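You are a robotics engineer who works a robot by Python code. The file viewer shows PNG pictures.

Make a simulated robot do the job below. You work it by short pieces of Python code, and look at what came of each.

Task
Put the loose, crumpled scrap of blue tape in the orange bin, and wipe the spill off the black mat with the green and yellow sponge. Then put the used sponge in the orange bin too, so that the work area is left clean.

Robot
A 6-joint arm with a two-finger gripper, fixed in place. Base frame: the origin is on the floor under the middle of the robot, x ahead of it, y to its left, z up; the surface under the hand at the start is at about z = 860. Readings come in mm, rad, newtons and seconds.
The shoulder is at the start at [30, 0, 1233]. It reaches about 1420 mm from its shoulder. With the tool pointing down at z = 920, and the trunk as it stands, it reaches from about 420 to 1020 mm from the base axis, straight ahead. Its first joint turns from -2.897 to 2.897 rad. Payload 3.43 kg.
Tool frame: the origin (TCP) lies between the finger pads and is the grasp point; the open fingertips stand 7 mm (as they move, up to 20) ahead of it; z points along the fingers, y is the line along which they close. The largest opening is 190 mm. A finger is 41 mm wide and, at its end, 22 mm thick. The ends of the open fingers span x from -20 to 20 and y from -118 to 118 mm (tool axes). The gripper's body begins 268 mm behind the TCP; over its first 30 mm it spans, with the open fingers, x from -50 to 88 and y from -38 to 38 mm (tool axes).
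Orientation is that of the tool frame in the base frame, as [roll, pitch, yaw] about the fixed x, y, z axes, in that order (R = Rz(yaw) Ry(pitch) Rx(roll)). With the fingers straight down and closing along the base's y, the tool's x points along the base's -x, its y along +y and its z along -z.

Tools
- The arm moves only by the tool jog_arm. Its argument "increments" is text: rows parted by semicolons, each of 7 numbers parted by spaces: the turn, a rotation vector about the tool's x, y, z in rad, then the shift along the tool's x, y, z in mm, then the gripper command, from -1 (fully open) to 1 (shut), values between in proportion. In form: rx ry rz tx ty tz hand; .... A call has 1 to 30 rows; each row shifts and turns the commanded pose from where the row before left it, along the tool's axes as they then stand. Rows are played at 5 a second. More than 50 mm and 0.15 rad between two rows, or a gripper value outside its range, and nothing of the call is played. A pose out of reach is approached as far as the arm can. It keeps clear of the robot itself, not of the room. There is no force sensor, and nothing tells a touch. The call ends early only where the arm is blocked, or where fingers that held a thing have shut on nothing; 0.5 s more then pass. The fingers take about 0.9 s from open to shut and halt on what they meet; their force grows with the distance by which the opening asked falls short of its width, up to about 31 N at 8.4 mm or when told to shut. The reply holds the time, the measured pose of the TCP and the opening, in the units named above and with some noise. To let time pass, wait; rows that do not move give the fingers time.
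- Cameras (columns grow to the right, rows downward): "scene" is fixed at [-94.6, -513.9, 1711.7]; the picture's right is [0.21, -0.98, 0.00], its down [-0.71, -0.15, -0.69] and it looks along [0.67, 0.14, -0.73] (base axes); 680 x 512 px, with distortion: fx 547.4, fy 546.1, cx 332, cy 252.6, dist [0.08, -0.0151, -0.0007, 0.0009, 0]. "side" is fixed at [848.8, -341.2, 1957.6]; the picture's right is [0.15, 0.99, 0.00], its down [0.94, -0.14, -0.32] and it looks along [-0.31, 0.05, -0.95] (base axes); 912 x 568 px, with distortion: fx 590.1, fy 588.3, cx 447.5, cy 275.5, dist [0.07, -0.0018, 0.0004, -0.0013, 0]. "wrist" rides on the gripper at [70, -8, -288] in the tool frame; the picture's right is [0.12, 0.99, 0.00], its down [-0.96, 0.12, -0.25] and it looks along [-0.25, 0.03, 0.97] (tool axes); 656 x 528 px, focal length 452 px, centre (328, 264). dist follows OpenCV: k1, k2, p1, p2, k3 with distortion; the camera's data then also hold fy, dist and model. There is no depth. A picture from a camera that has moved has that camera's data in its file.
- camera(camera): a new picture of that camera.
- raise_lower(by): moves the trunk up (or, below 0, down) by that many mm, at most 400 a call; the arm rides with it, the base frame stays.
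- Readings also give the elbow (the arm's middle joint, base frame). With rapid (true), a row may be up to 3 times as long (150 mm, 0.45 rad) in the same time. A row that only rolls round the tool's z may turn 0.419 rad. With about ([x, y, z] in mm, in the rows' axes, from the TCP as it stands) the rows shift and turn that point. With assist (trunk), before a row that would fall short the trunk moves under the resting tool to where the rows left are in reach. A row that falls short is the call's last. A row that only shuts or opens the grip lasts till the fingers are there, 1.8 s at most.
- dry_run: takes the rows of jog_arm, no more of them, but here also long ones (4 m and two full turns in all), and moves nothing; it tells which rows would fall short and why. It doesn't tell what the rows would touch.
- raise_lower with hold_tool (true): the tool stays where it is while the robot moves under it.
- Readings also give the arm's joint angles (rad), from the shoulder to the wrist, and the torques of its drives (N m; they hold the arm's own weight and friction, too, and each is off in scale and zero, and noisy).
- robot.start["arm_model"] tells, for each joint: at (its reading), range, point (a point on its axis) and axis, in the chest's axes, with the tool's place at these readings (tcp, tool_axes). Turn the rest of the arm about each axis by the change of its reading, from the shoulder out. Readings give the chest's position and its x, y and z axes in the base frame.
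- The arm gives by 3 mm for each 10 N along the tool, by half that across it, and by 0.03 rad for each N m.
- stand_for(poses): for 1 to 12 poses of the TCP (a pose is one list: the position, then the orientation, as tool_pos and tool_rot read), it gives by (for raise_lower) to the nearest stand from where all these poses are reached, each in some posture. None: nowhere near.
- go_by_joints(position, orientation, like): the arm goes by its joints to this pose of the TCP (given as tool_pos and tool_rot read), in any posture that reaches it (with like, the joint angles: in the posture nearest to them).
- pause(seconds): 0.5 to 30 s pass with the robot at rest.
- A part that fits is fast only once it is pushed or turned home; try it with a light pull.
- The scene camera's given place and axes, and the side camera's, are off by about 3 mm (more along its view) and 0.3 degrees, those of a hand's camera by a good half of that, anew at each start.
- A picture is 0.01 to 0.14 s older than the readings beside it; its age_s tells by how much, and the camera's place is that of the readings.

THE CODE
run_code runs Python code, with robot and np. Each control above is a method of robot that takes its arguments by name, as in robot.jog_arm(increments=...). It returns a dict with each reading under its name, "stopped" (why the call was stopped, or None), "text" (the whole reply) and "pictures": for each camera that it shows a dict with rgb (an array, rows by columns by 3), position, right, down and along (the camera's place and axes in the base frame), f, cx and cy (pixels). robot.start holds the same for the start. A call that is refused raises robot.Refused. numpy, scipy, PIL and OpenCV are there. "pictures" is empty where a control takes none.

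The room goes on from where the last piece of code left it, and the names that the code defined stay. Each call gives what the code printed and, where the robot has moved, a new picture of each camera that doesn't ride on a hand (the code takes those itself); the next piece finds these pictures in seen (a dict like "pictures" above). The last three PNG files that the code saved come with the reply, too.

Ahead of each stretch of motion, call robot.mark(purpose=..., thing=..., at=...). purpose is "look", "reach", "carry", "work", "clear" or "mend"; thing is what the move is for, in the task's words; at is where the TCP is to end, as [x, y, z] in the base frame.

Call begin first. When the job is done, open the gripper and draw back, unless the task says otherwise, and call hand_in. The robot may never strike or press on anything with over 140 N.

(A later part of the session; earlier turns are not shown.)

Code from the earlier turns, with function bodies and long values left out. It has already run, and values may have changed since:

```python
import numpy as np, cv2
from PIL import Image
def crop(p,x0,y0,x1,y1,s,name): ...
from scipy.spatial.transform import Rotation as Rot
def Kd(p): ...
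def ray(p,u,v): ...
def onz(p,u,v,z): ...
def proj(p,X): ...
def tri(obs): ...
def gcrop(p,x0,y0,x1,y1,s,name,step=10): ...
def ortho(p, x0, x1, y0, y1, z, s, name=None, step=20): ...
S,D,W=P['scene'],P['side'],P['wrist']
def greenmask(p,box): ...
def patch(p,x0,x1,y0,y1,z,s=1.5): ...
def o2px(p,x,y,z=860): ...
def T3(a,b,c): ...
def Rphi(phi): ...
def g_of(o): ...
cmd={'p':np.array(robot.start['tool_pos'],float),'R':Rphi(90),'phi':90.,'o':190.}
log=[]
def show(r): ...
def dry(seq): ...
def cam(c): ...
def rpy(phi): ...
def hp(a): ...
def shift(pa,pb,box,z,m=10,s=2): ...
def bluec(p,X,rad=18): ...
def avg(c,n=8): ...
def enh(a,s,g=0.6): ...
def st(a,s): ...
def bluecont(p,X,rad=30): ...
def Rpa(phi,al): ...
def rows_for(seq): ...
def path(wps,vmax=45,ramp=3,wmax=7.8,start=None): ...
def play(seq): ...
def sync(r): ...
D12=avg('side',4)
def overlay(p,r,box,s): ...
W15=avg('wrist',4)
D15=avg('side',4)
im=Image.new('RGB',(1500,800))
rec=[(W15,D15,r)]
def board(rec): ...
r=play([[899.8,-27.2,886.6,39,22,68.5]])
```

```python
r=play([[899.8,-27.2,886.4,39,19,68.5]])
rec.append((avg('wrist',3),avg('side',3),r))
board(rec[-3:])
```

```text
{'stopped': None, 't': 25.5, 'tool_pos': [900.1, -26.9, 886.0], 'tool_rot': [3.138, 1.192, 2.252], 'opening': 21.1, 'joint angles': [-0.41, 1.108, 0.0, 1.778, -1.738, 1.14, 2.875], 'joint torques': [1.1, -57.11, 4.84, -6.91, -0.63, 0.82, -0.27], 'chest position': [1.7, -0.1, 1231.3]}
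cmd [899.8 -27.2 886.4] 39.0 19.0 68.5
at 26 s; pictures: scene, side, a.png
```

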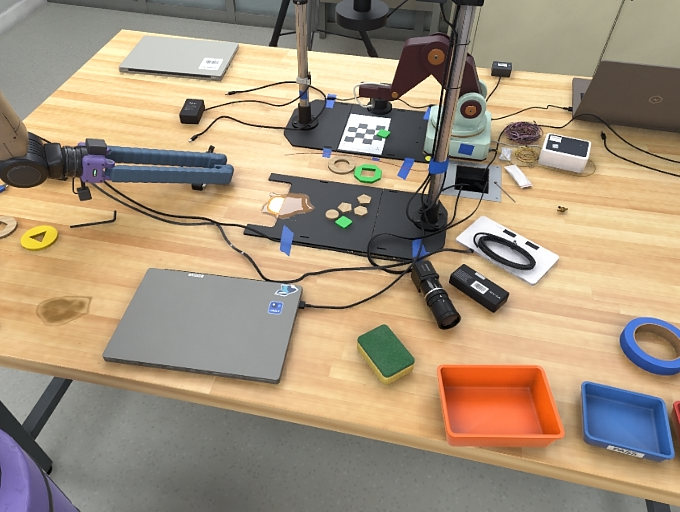

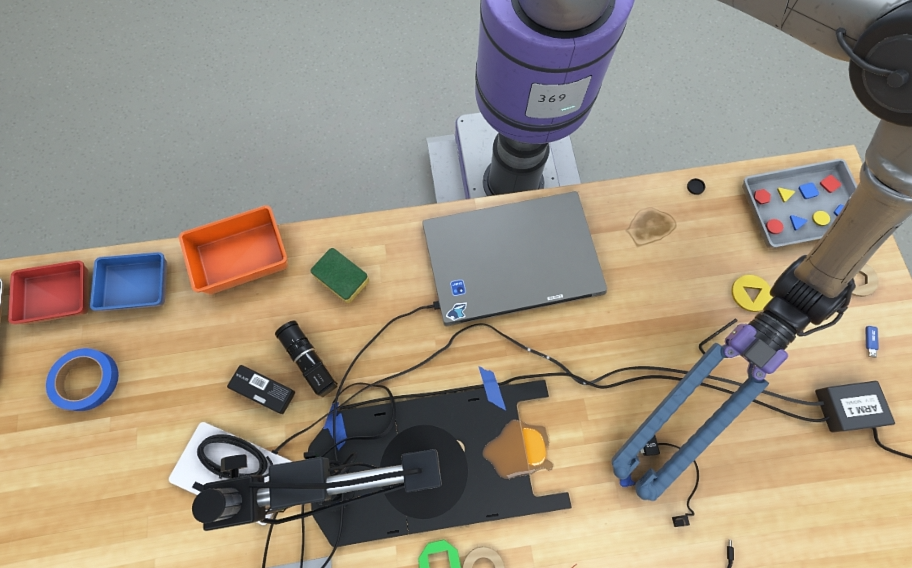

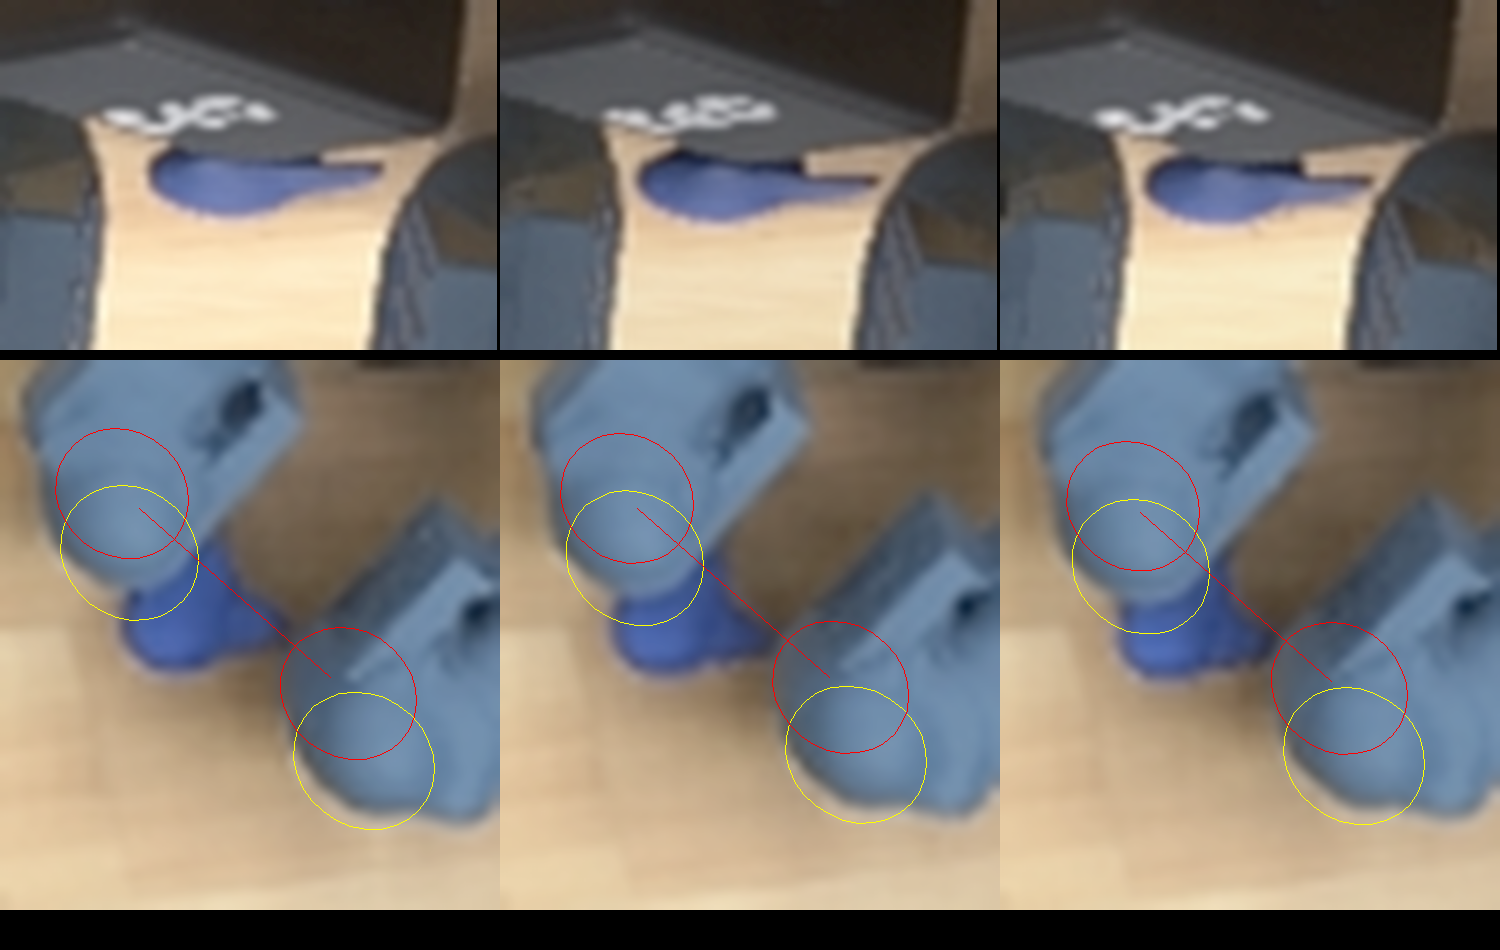

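```python
robot.mark(purpose='carry',thing='crumpled scrap of blue tape',at=[387,-690,895])
r=play([[899.8,-27.2,890,39,19,68.5],[899.5,-27.2,898,39,19,68.5],[898,-27.5,910,39,19,67.5],[896,-28,918,39,19,66]])
if r['stopped']: sync(r)
rec.append((cam('wrist'),cam('side'),r))
board(rec[-2:])
```

```text
{'stopped': None, 't': 26.8, 'tool_pos': [894.4, -28.0, 918.2], 'tool_rot': [-3.14, 1.149, 2.255], 'opening': 21.1, 'joint angles': [-0.401, 1.028, 0.0, 1.819, -1.712, 1.089, 2.822], 'joint torques': [-0.85, -53.69, 3.48, -7.13, -0.8, 0.72, -0.2], 'chest position': [1.6, -1.5, 1231.4]}
cmd [896. -28. 918.] 39.0 19.0 66.0
at 27 s; pictures: scene, side, a.png
```

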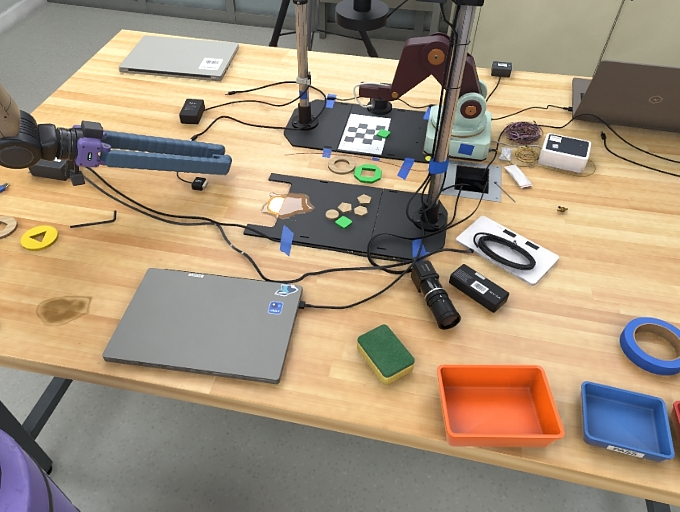

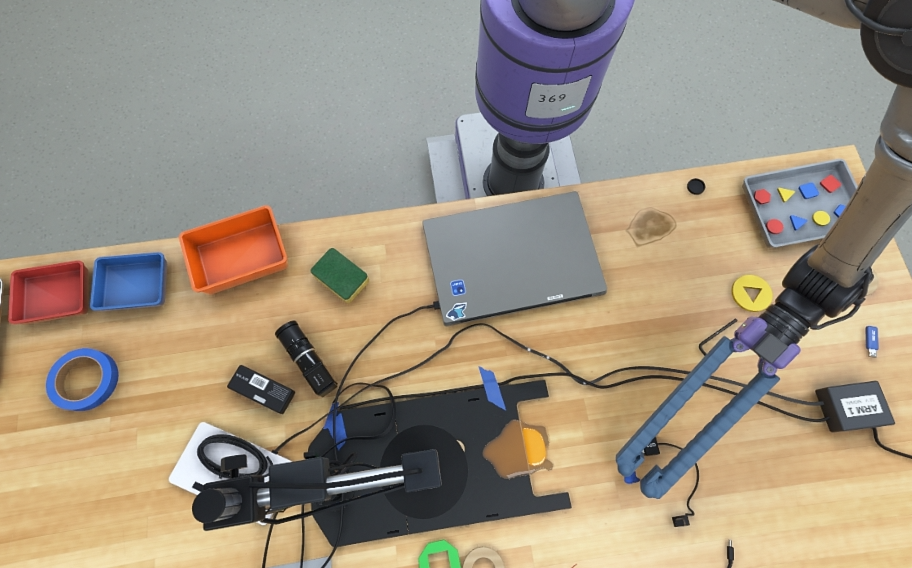

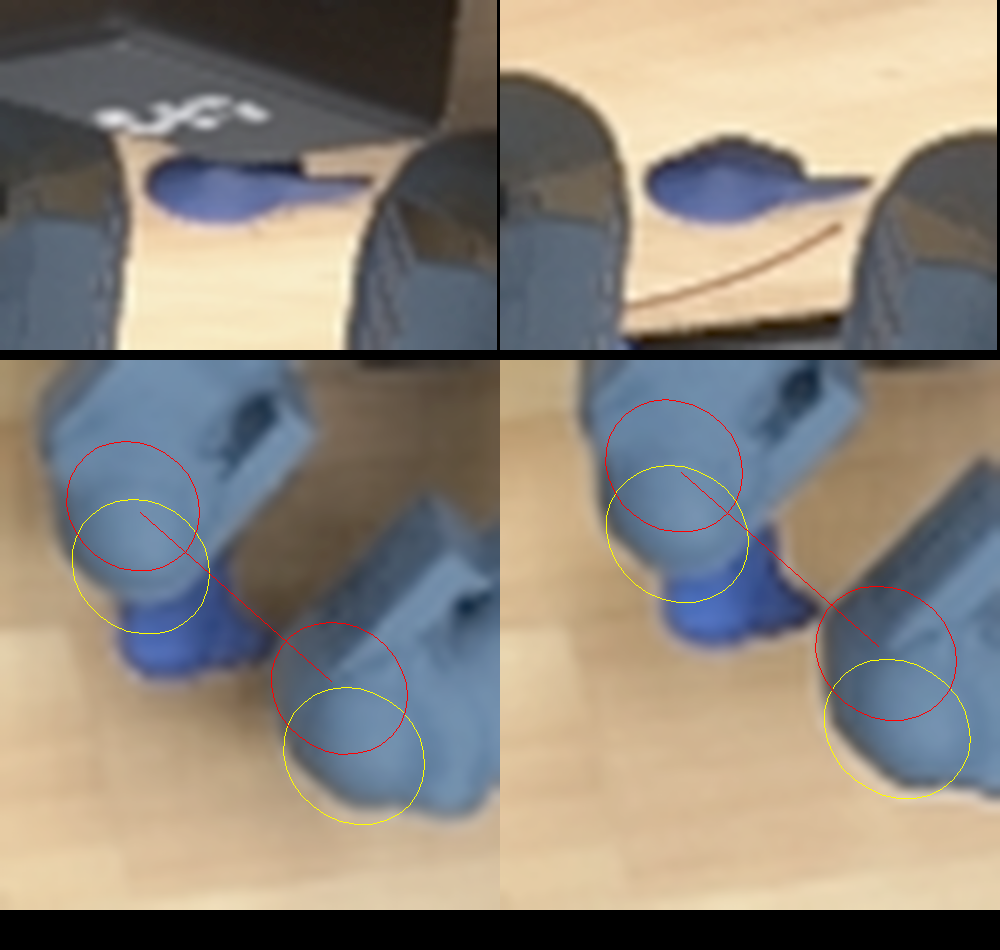

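```python
seq=path([[800,-115,990,35,19,50],[610,-330,1015,24,19,18],[420,-598,980,13,19,1],[383,-647,935,11.6,19,0],[383,-647,898,11.6,19,0]],vmax=42,ramp=4)
dry(seq)
robot.mark(purpose='carry',thing='crumpled scrap of blue tape',at=[383,-647,898])
r=play(seq)
if r['stopped']: sync(r)
W20=cam('wrist');crop(W20,0,0,656,528,2,'c.png')
```

```text
25 every row is in reach
{'stopped': 'stopped in row 25: the held thing left the tool; the commanded pose is now the measured one', 't': 32.3, 'tool_pos': [385.0, -649.2, 932.1], 'tool_rot': [3.087, -0.022, 1.784], 'opening': 19.4, 'joint angles': [1.105, 0.73, 0.0, 1.648, 0.084, 0.775, 0.194], 'joint torques': [0.97, -38.81, 2.91, -8.69, -0.34, -1.18, -0.37], 'chest position': [0.9, 0.2, 1231.7]}
cmd [ 383. -647.  898.] 11.6 19.0 0.0
t: 32.3
tool_pos: [385.0, -649.2, 932.1]
tool_rot: [3.087, -0.022, 1.784]
opening: 19.4
joint angles: [1.105, 0.73, 0.0, 1.648, 0.084, 0.775, 0.194]
joint torques: [0.97, -38.81, 2.91, -8.69, -0.34, -1.18, -0.37]
elbow: [214.5, -367.3, 1626.9]
joints allow a turn about the tool's z of: [2.793, -3.142]
trunk travel left (down, up): [-211.0, 229.0]
chest position: [0.9, 0.2, 1231.7]
chest axes: [[1.0, 0.0, -0.0003], [0.0, 1.0, -0.0004], [0.0003, 0.0004, 1.0]]
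stopped in row 25: the held thing left the tool; the commanded pose is now the measured one
at 32 s; pictures: scene, side, c.png
```

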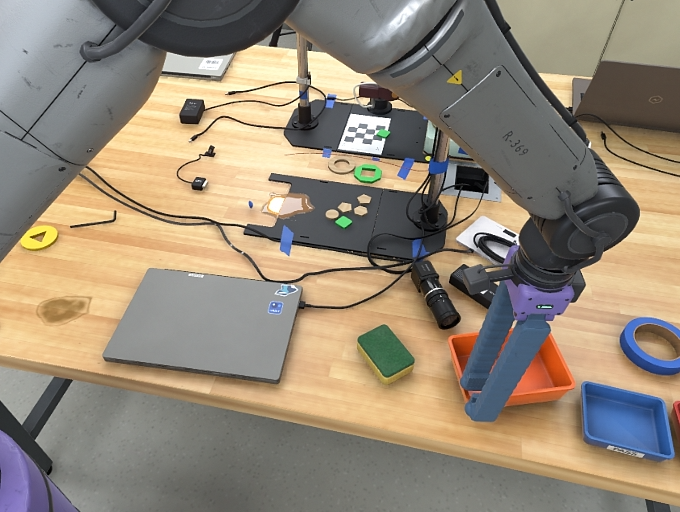

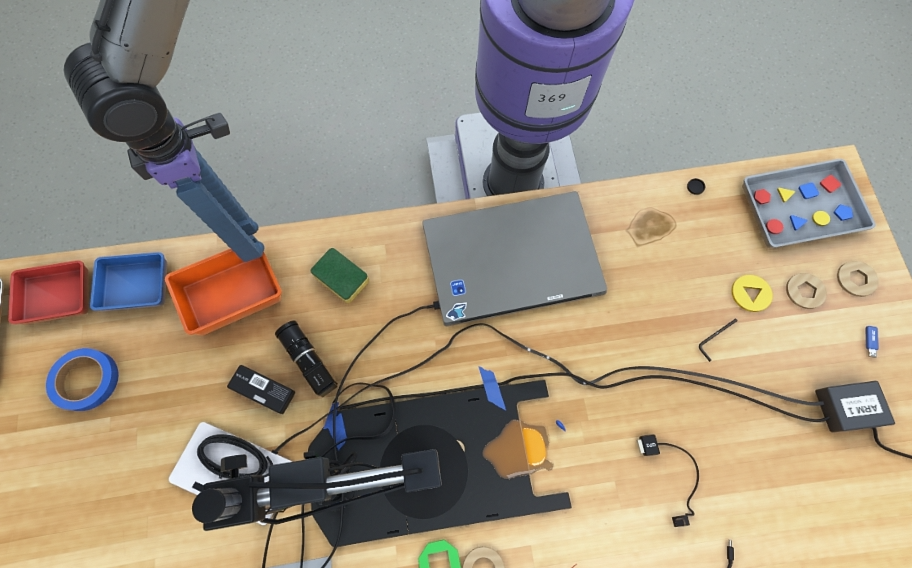

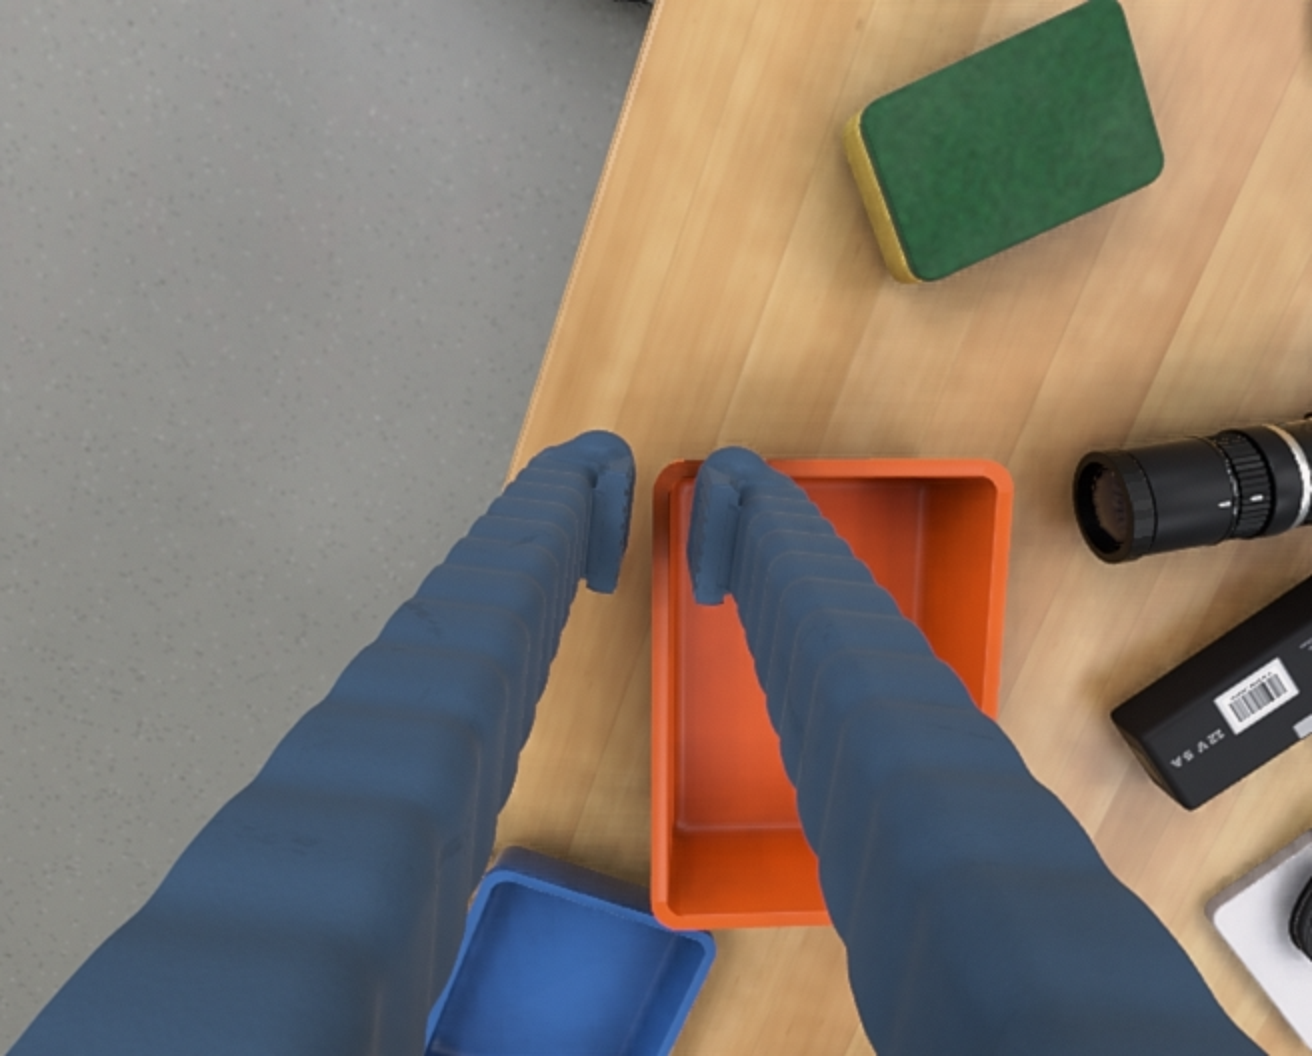

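```python
from scipy.optimize import least_squares
AM=robot.start['arm_model'];CH=np.array([1.0,0,1231.3])
def fk(q,pts=False):
    R=np.eye(3);t=np.zeros(3);out=[]
    for i in range(7):
        a=np.array(AM['axis'][i]);p=np.array(AM['point'][i]);out.append(R@p+t+CH)
        if not a.any():continue
        Ri=Rot.from_rotvec(a/np.linalg.norm(a)*(q[i]-AM['at'][i])).as_matrix()
        t=t+R@(p-Ri@p);R=R@Ri
    if pts:return out
    return R@np.array(AM['tcp'])+t+CH,R@np.array(AM['tool_axes']).T
def ik(p,R,q0):
    def f(v):
        q=np.insert(v,2,0);pp,RR=fk(q);return np.r_[pp-p,300*Rot.from_matrix(RR.T@R).as_rotvec()]
    return np.insert(least_squares(f,np.delete(q0,2)).x,2,0)
def joints(seq,q0):
    Q=[np.array(q0,float)]
    for s in seq:
        s=(list(s)+[0])[:6];Q.append(ik(np.array(s[:3]),Rpa(s[3],s[5]),Q[-1]))
    return np.array(Q)
Q=joints(seq,log[-2]['joint angles'])
np.set_printoptions(suppress=True,linewidth=200)
for s,q,dq in zip(seq,Q[1:],np.diff(Q,axis=0)):print(np.round(s),q.round(2),(dq*5).round(2))
print(fk(r['joint angles'])[0],r['tool_pos'])
D20=avg('side',4);S20=avg('scene',4);W20b=cam('wrist');print(W20['position'],W20b['position'])
im=Image.new('RGB',(1400,1000))
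im.paste(ortho(D,280,730,-1000,-420,859,1.2,step=50),(0,0));im.paste(ortho(D20,280,730,-1000,-420,859,1.2,step=50),(700,0))
df=np.clip(np.abs(D20['rgb'].astype(int)-D['rgb']).astype(float)*3,0,255).astype(np.uint8)
im.paste(Image.fromarray(df[170:]),(0,560));im.save('a.png')
im=Image.new('RGB',(1400,700));im.paste(enh(D20['rgb'][400:450,530:580],14,1),(0,0));im.paste(enh(S20['rgb'][180:230,230:280],14,1),(700,0));im.save('b.png')
```

```text
[891. -32. 922.  39.  19.  65.] [-0.4   1.02  0.    1.83 -1.71  1.08  2.82] [ 0.02 -0.05  0.    0.04  0.03 -0.06 -0.03]
[881. -41. 933.  38.  19.  63.] [-0.38  0.98  0.    1.86 -1.7   1.04  2.8 ] [ 0.07 -0.21  0.    0.19  0.04 -0.16 -0.06]
[863. -56. 949.  38.  19.  61.] [-0.36  0.91  0.    1.92 -1.68  0.99  2.78] [ 0.12 -0.33  0.    0.27  0.08 -0.26 -0.13]
[839. -78. 970.  37.  19.  56.] [-0.32  0.82  0.    1.98 -1.65  0.92  2.73] [ 0.2  -0.44  0.    0.31  0.15 -0.37 -0.25]
[ 811. -104.  986.   36.   19.   52.] [-0.27  0.73  0.    2.04 -1.61  0.83  2.66] [ 0.27 -0.44  0.    0.28  0.21 -0.43 -0.34]
[ 782. -133.  994.   34.   19.   47.] [-0.2   0.66  0.    2.08 -1.56  0.74  2.58] [ 0.33 -0.37  0.    0.23  0.25 -0.46 -0.41]
[ 753. -163. 1000.   33.   19.   42.] [-0.12  0.59  0.    2.11 -1.48  0.65  2.46] [ 0.39 -0.33  0.    0.15  0.4  -0.46 -0.61]
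[ 725. -194. 1005.   31.   19.   37.] [-0.03  0.54  0.    2.13 -1.36  0.56  2.29] [ 0.44 -0.28  0.    0.07  0.61 -0.43 -0.85]
[ 698. -225. 1009.   29.   19.   32.] [ 0.06  0.49  0.    2.13 -1.19  0.49  2.06] [ 0.48 -0.22  0.    0.01  0.85 -0.34 -1.12]
[ 670. -256. 1012.   28.   19.   27.] [ 0.16  0.46  0.    2.12 -0.98  0.45  1.8 ] [ 0.5  -0.16  0.   -0.04  1.06 -0.21 -1.33]
[ 644. -288. 1014.   26.   19.   23.] [ 0.26  0.44  0.    2.1  -0.75  0.44  1.52] [ 0.5  -0.1   0.   -0.08  1.11 -0.07 -1.38]
[ 617. -321. 1015.   24.   19.   19.] [ 0.36  0.43  0.    2.09 -0.56  0.45  1.28] [ 0.48 -0.04  0.   -0.09  0.96  0.04 -1.22]
[ 592. -354. 1015.   23.   19.   16.] [ 0.45  0.43  0.    2.07 -0.41  0.47  1.08] [ 0.46 -0.    0.   -0.1   0.73  0.1  -0.99]
[ 567. -387. 1013.   21.   19.   13.] [ 0.54  0.44  0.    2.04 -0.29  0.5   0.91] [ 0.45  0.04  0.   -0.15  0.6   0.16 -0.85]
[ 543. -421. 1011.   20.   19.   11.] [ 0.62  0.46  0.    2.   -0.2   0.54  0.77] [ 0.43  0.08  0.   -0.19  0.47  0.21 -0.71]
[ 519. -456. 1008.   18.   19.    8.] [ 0.7   0.48  0.    1.95 -0.13  0.59  0.65] [ 0.41  0.12  0.   -0.22  0.35  0.23 -0.58]
[ 495. -490. 1003.   17.   19.    6.] [ 0.78  0.51  0.    1.9  -0.08  0.64  0.56] [ 0.38  0.15  0.   -0.25  0.25  0.24 -0.46]
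[ 472. -524.  997.   16.   19.    4.] [ 0.85  0.55  0.    1.85 -0.05  0.68  0.48] [ 0.35  0.17  0.   -0.27  0.17  0.24 -0.38]
[ 449. -558.  990.   14.   19.    2.] [ 0.92  0.58  0.    1.79 -0.03  0.73  0.42] [ 0.33  0.18  0.   -0.28  0.12  0.22 -0.31]
[ 425. -591.  982.   13.   19.    1.] [ 0.98  0.62  0.    1.74 -0.01  0.76  0.37] [ 0.3   0.19  0.   -0.27  0.07  0.18 -0.25]
[ 402. -623.  968.   12.   19.    0.] [ 1.03  0.66  0.    1.69 -0.    0.78  0.33] [ 0.27  0.21  0.   -0.23  0.04  0.08 -0.21]
[ 385. -645.  944.   12.   19.    0.] [ 1.07  0.71  0.    1.67 -0.    0.77  0.3 ] [ 0.18  0.22  0.   -0.14  0.02 -0.05 -0.14]
[ 383. -647.  919.   12.   19.    0.] [ 1.07  0.74  0.    1.67 -0.    0.73  0.3 ] [ 0.02  0.16  0.    0.04  0.   -0.19 -0.01]
[ 383. -647.  903.   12.   19.    0.] [ 1.07  0.76  0.    1.68 -0.    0.71  0.3 ] [ 0.    0.09  0.    0.03 -0.   -0.12  0.  ]
[ 383. -647.  898.   12.   19.    0.] [ 1.07  0.76  0.    1.68 -0.    0.7   0.3 ] [ 0.    0.03  0.    0.01 -0.   -0.04  0.  ]
[ 384.2694389  -649.77426248  934.0604551 ] [385.0, -649.2, 932.1]
[ 350.1 -593.4 1218.4] [ 350.8 -591.7 1218.3]
at 33 s; pictures: a.png, b.png
```

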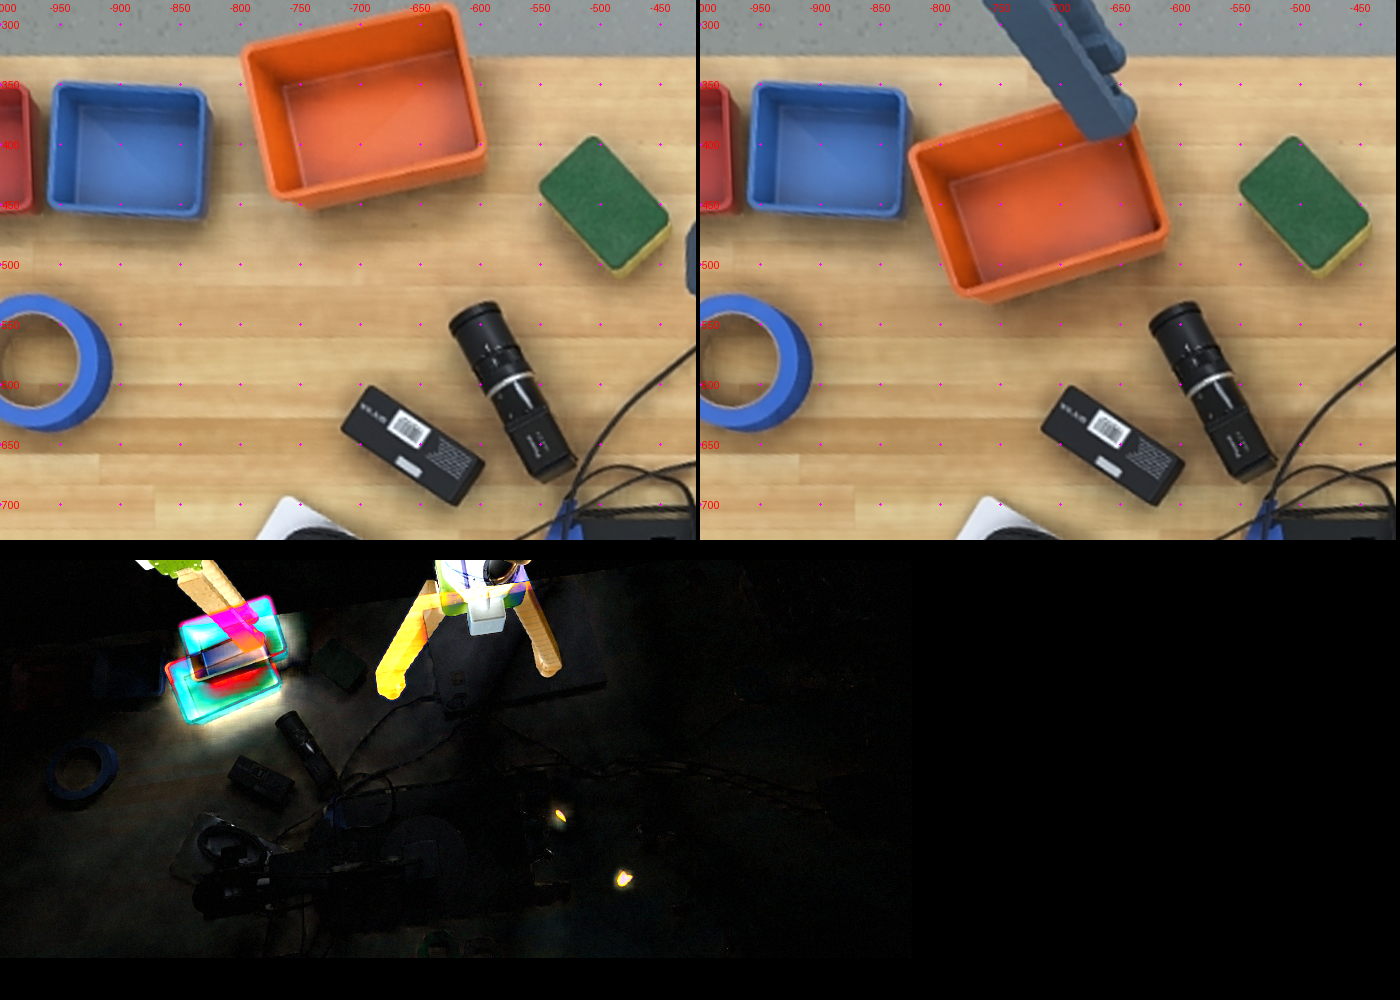

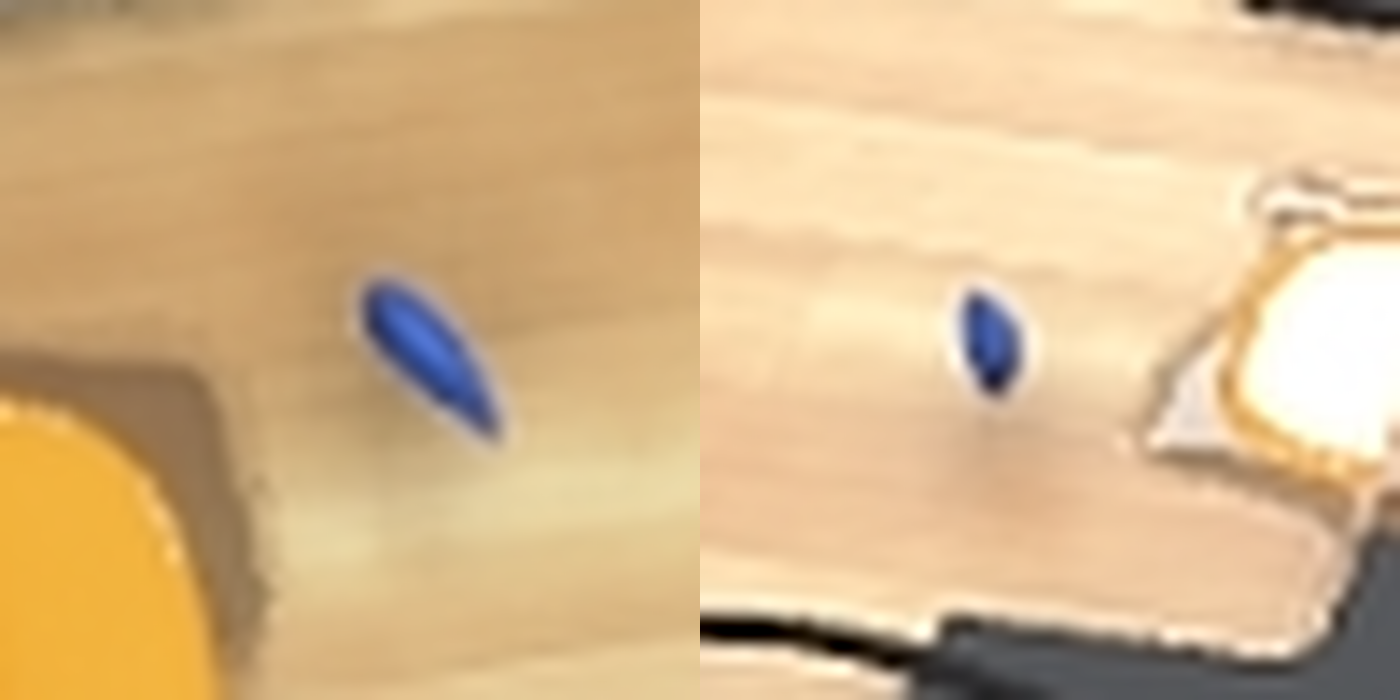

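```python
X,e=tri([(S20,*bluec(S20,[797,-130,872],8)),(D20,*bluec(D20,[797,-130,872],12))]);print(X,e)
a=onz(D20,530+378/14-.5,400+285/14-.5,X[2]);b=onz(D20,530+497/14-.5,400+437/14-.5,X[2]);ang=np.degrees(np.arctan2(*(b-a)[1::-1]));print(a,b,ang)
T=X+[2.5,0,0]
seq=path([[392,-640,970,10,22,0],[570,-385,1000,-25,34,0],[T[0]-22,T[1]-22,960,ang-88,42,0],[T[0],T[1],925,ang-90,42,0]],vmax=44,ramp=3)
Q=joints(seq,log[-1]['joint angles']);print(np.abs(np.diff(Q,axis=0)).max(0)*5,Q[-1])
dry(seq)
robot.mark(purpose='mend',thing='crumpled scrap of blue tape',at=[float(T[0]),float(T[1]),883])
r=play(seq)
if r['stopped']: sync(r)
W21=avg('wrist',4);S21=cam('scene');crop(W21,0,0,656,528,2,'c.png');crop(W21,260,190,400,300,9,'b.png')
gcrop(S21,210,150,300,230,10,'a.png')
```

```text
[ 796.8 -131.6  872.4] [1.5, 1.5]
[ 788.08762817 -135.46928272  872.4       ] [ 808.47743982 -124.58460658  872.4       ] 28.094600195501666
[0.31377216 0.20287403 0.         0.2724109  0.39058524 0.10715674 0.74103489] [ 0.16958935  0.79072313  0.          1.53620343 -0.00004378  0.81540657  2.481718  ]
20 every row is in reach
{'stopped': None, 't': 37.1, 'tool_pos': [798.9, -130.2, 914.7], 'tool_rot': [-3.141, 0.016, 0.498], 'opening': 41.3, 'joint angles': [0.162, 0.805, 0.0, 1.529, -0.012, 0.822, 2.491], 'joint torques': [1.47, -53.66, 2.69, -12.51, -0.24, -0.79, -0.37], 'chest position': [2.0, -0.2, 1232.0]}
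cmd [ 799.3 -131.6  925. ] -61.90539980449833 42.0 0.0
at 37 s; pictures: scene, side, c.png, b.png, a.png
```

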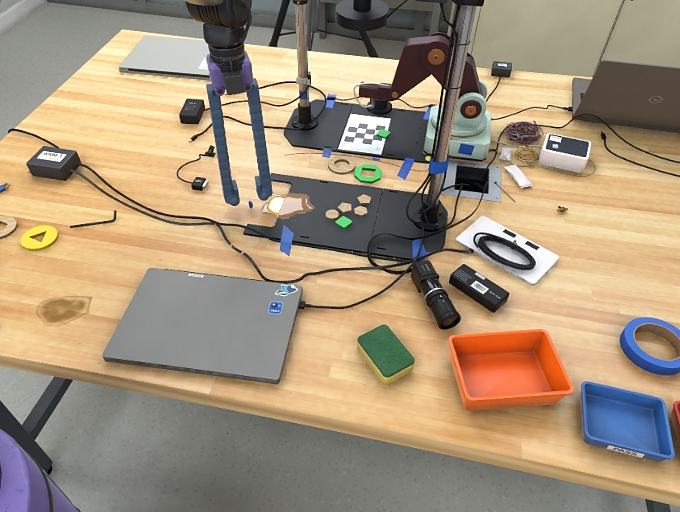

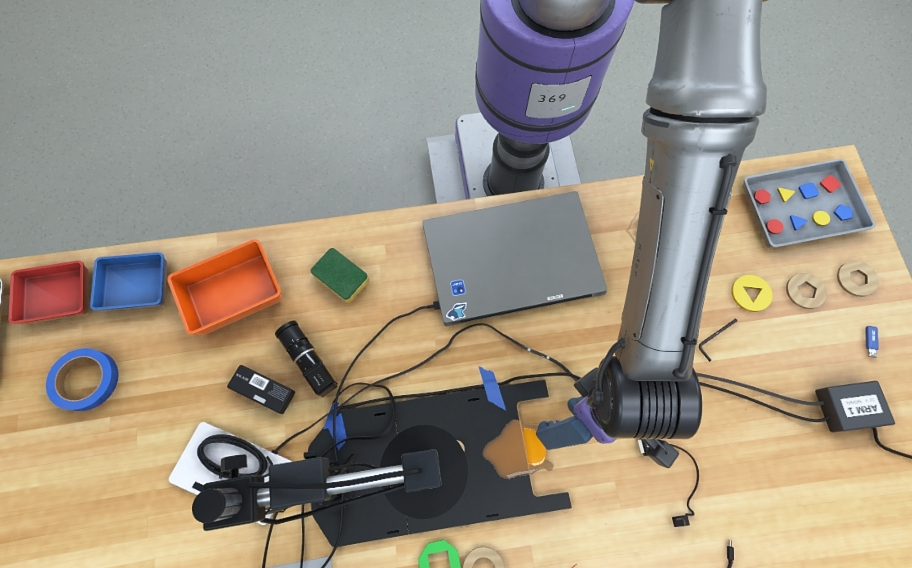

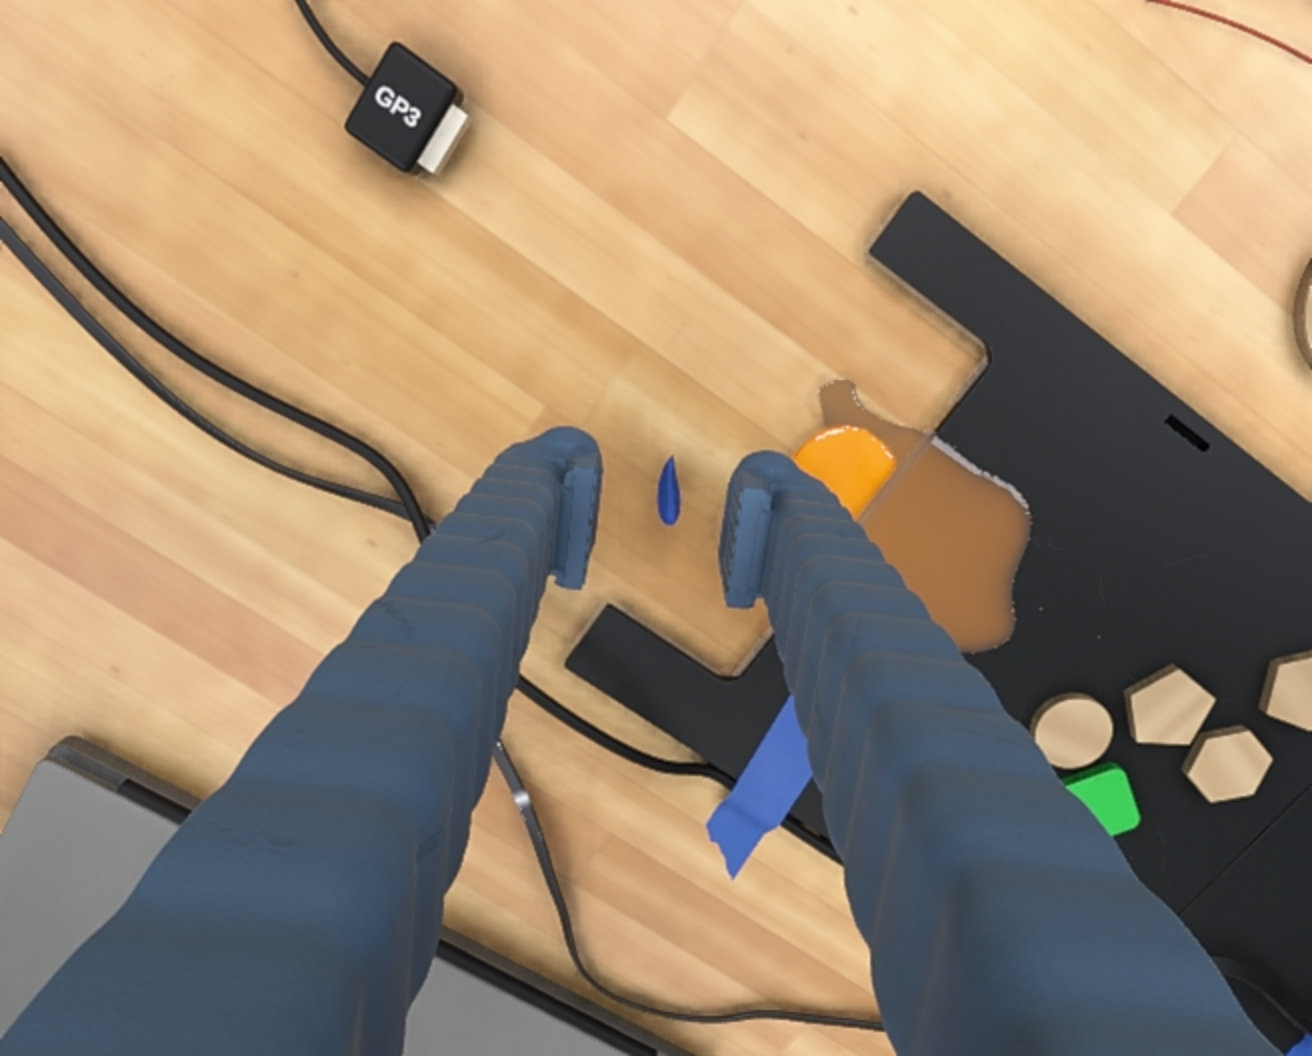

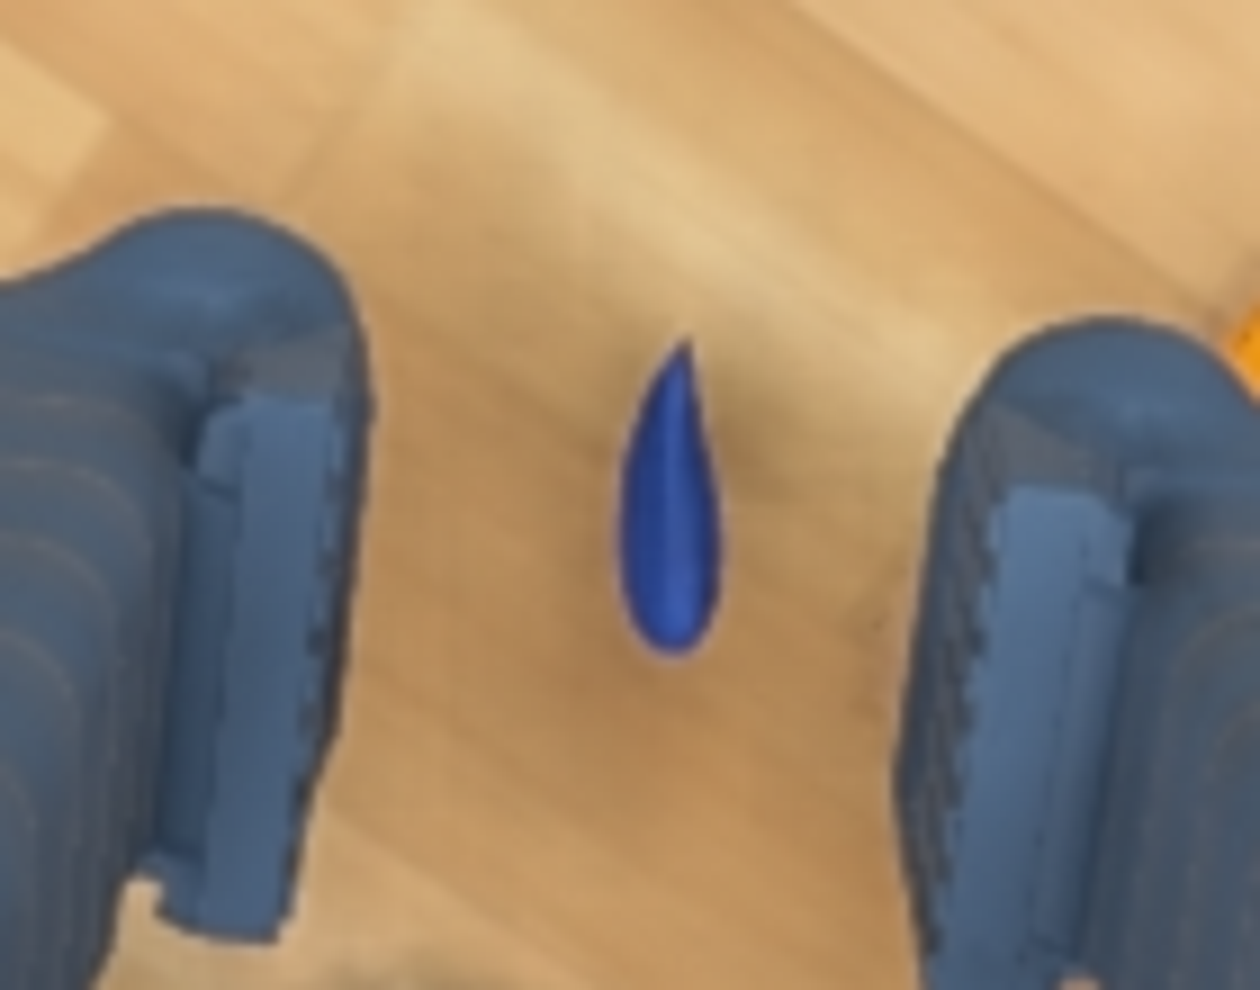

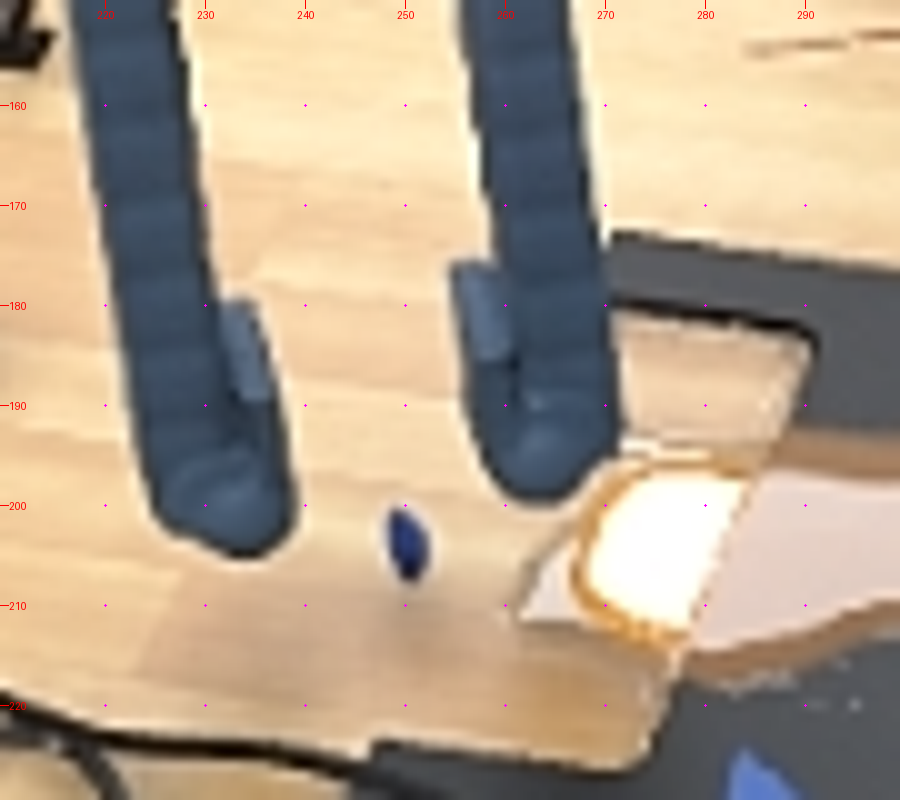

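```python
sync(r);cmd['p'][2]-=1.0
Rm=cmd['R'];Xs=onz(W21,334.2,245.6,876)-Rm@[-1.6,2.0,0];print(Xs,cmd['phi'],cmd['al'])
robot.mark(purpose='mend',thing='crumpled scrap of blue tape',at=[float(Xs[0]),float(Xs[1]),883])
seq=path([[Xs[0],Xs[1],903,-57,32,0],[Xs[0],Xs[1],882,-57,22,0]],vmax=14,ramp=2,wmax=5)
seq+=[[Xs[0],Xs[1],882,-57,14,0],[Xs[0],Xs[1],882,-57,0,0]]
r=play(seq)
W22=cam('wrist');S22=cam('scene');crop(W22,260,190,400,300,9,'b.png')
gcrop(S22,210,160,300,240,10,'a.png')
```

```text
[ 804.89748001 -130.00821702  875.97558625] -61.46724508415842 0.9167326331776329
{'stopped': None, 't': 39.3, 'tool_pos': [806.1, -128.8, 883.5], 'tool_rot': [-3.136, -0.003, 0.573], 'opening': 6.6, 'joint angles': [0.169, 0.841, 0.0, 1.532, 0.009, 0.768, 2.393], 'joint torques': [-0.32, -53.83, 3.38, -11.38, -0.27, -0.91, -0.27], 'chest position': [2.0, -0.3, 1232.0]}
cmd [ 804.9 -130.   882. ] -57.0 0.0 0.0
at 39 s; pictures: scene, side, b.png, a.png
```

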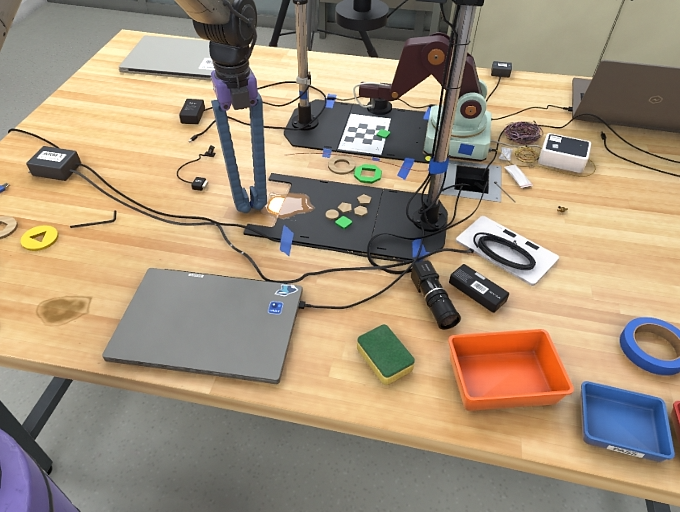

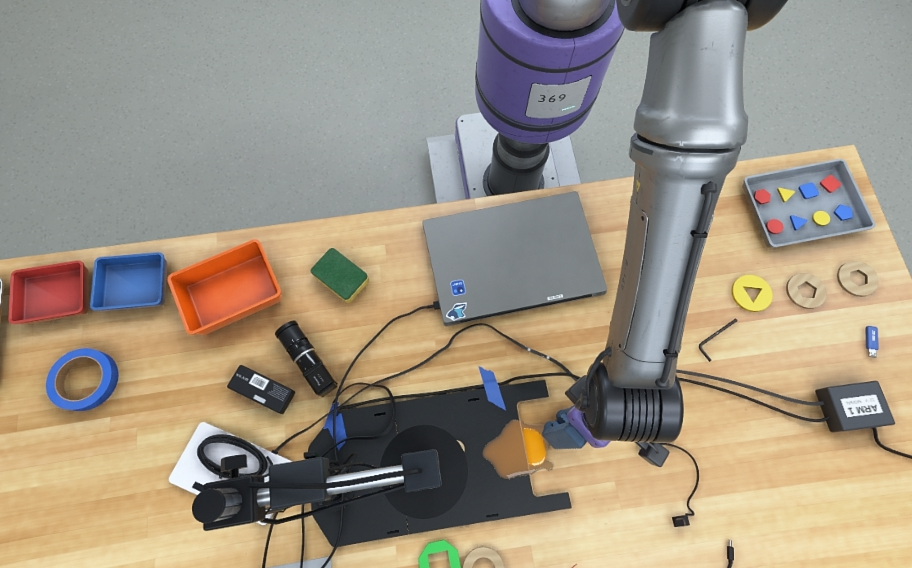

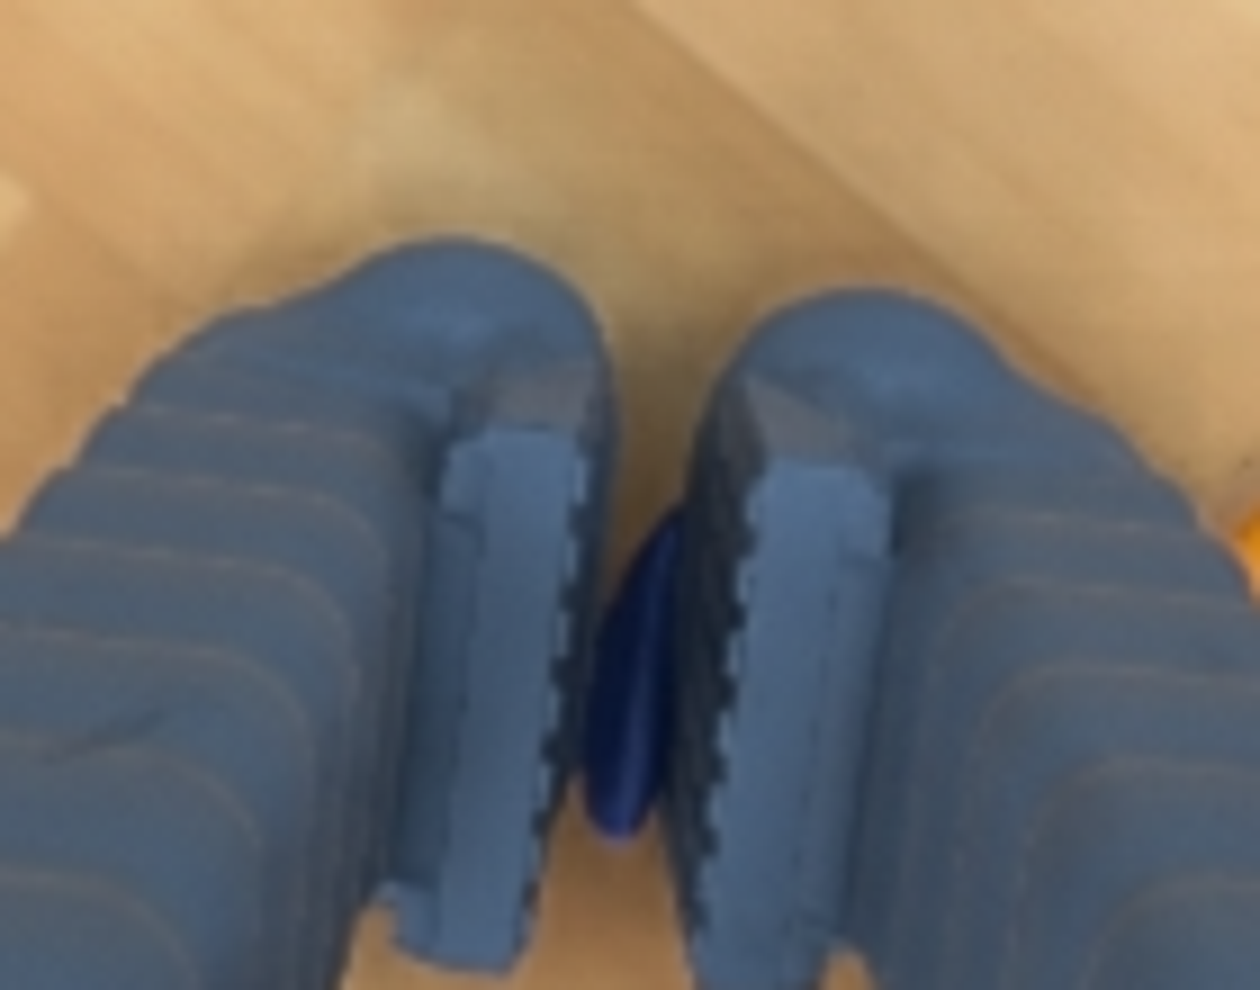

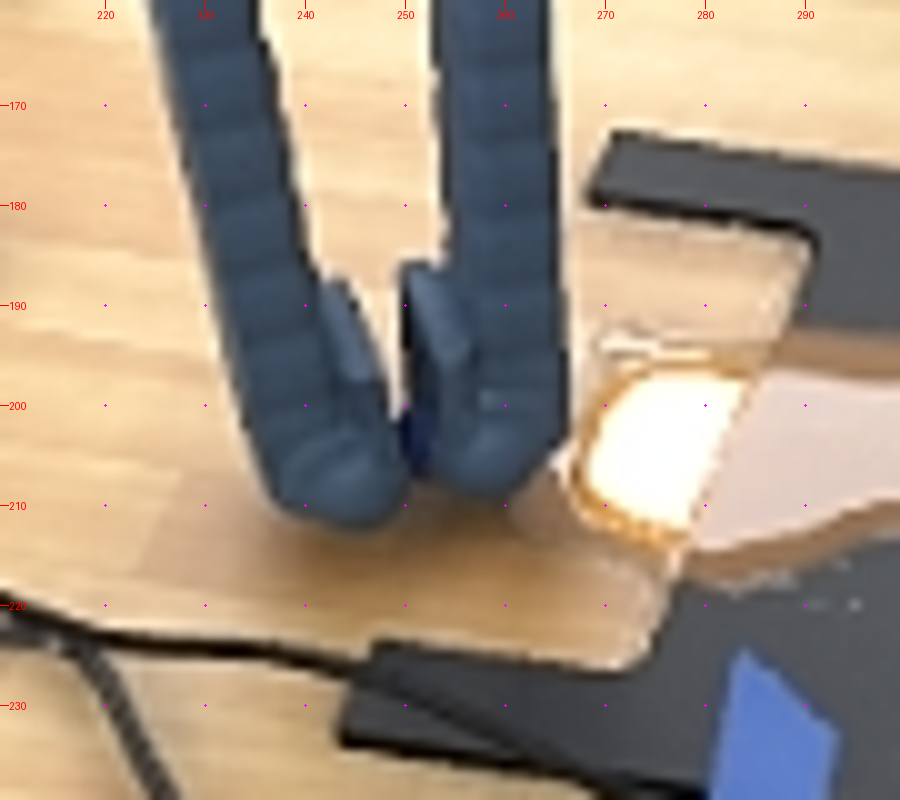

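```python
def orange(p,X,rad):
    u,v=proj(p,X)[0].round().astype(int);x0,y0=max(u-rad,0),max(v-rad,0)
    a=cv2.resize(p['rgb'][y0:v+rad,x0:u+rad],None,fx=4,fy=4,interpolation=cv2.INTER_CUBIC).astype(float)
    m=(a[...,1]/(a[...,0]+1)<0.62)&(a[...,0]>140)&(a[...,1]>a[...,2]+8)
    cs,_=cv2.findContours(m.astype(np.uint8),cv2.RETR_EXTERNAL,cv2.CHAIN_APPROX_NONE)
    c=max(cs,key=cv2.contourArea)[:,0].astype(float);return (c+.5)/4-.5+[x0,y0]
def rrect(c,a,w,l,rad,z):
    t=np.linspace(0,2*np.pi,48,endpoint=False)+.01
    q=np.c_[np.sign(np.cos(t))*(w/2-rad)+rad*np.cos(t),np.sign(np.sin(t))*(l/2-rad)+rad*np.sin(t)]
    ca,sa=np.cos(np.radians(a)),np.sin(np.radians(a))
    return np.c_[q@np.array([[ca,sa],[-sa,ca]])+c,np.full(48,z)]
def binfit(ps,X):
    dirs=np.stack([np.cos(np.linspace(0,2*np.pi,120)),np.sin(np.linspace(0,2*np.pi,120))])
    H=[(orange(p,X,85)@dirs).max(0) for p in ps]
    def f(v):
        M=np.r_[rrect(v[:2],v[2],v[3],v[4],10,v[5]),rrect(v[:2],v[2],v[3],v[4],10,v[5]-3),rrect(v[:2],v[2],v[3]-v[6],v[4]-v[6],8,856)]
        return np.concatenate([(proj(p,M)@dirs).max(0)-h for p,h in zip(ps,H)])
    s=least_squares(f,[X[0],X[1],13,125,173,911,12]);return s.x.round(1),round(float(np.std(s.fun)),2)
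B0=binfit([S,D],[387,-681,890]);B1=binfit([seen['scene'],seen['side']],[465,-700,890]);print(B0,B1,B1[0][:2]-B0[0][:2])
bc=B1[0][:2]+[3,1];ba=B1[0][2]
ax=np.array([np.cos(np.radians(ba)),np.sin(np.radians(ba))]);ay=np.array([-ax[1],ax[0]])
tp=bc+ay*15
seq=path([[Xs[0]-4,Xs[1]-6,925,-55,0,0],[650,-375,990,-22,0,0],[tp[0]+25,tp[1]+42,972,ba-3,0,0],[tp[0],tp[1],955,ba,0,0]],vmax=44,ramp=3)
dry(seq)
robot.mark(purpose='carry',thing='crumpled scrap of blue tape',at=[float(tp[0]),float(tp[1]),890])
r=play(seq)
if r['stopped']: sync(r)
W23=cam('wrist');crop(W23,0,0,656,528,2,'c.png')
```

```text
(array([ 386.9, -680.9,   12.2,  124.6,  174.1,  909.7,   20.6]), 0.29) (array([ 459.5, -698.8,   17.3,  126. ,  174.5,  909.9,   20.8]), 0.55) [ 72.6 -17.9]
19 every row is in reach
{'stopped': None, 't': 44.1, 'tool_pos': [454.1, -680.6, 952.7], 'tool_rot': [-3.14, -0.001, 1.863], 'opening': 6.1, 'joint angles': [1.014, 0.792, 0.0, 1.445, 0.002, 0.904, 0.264], 'joint torques': [-0.19, -54.11, 3.64, -13.85, -0.21, -0.84, -0.38], 'chest position': [-0.2, -0.5, 1231.2]}
cmd [ 458.  -683.5  955. ] 17.299999999999997 0.0 0.0
at 44 s; pictures: scene, side, c.png
```

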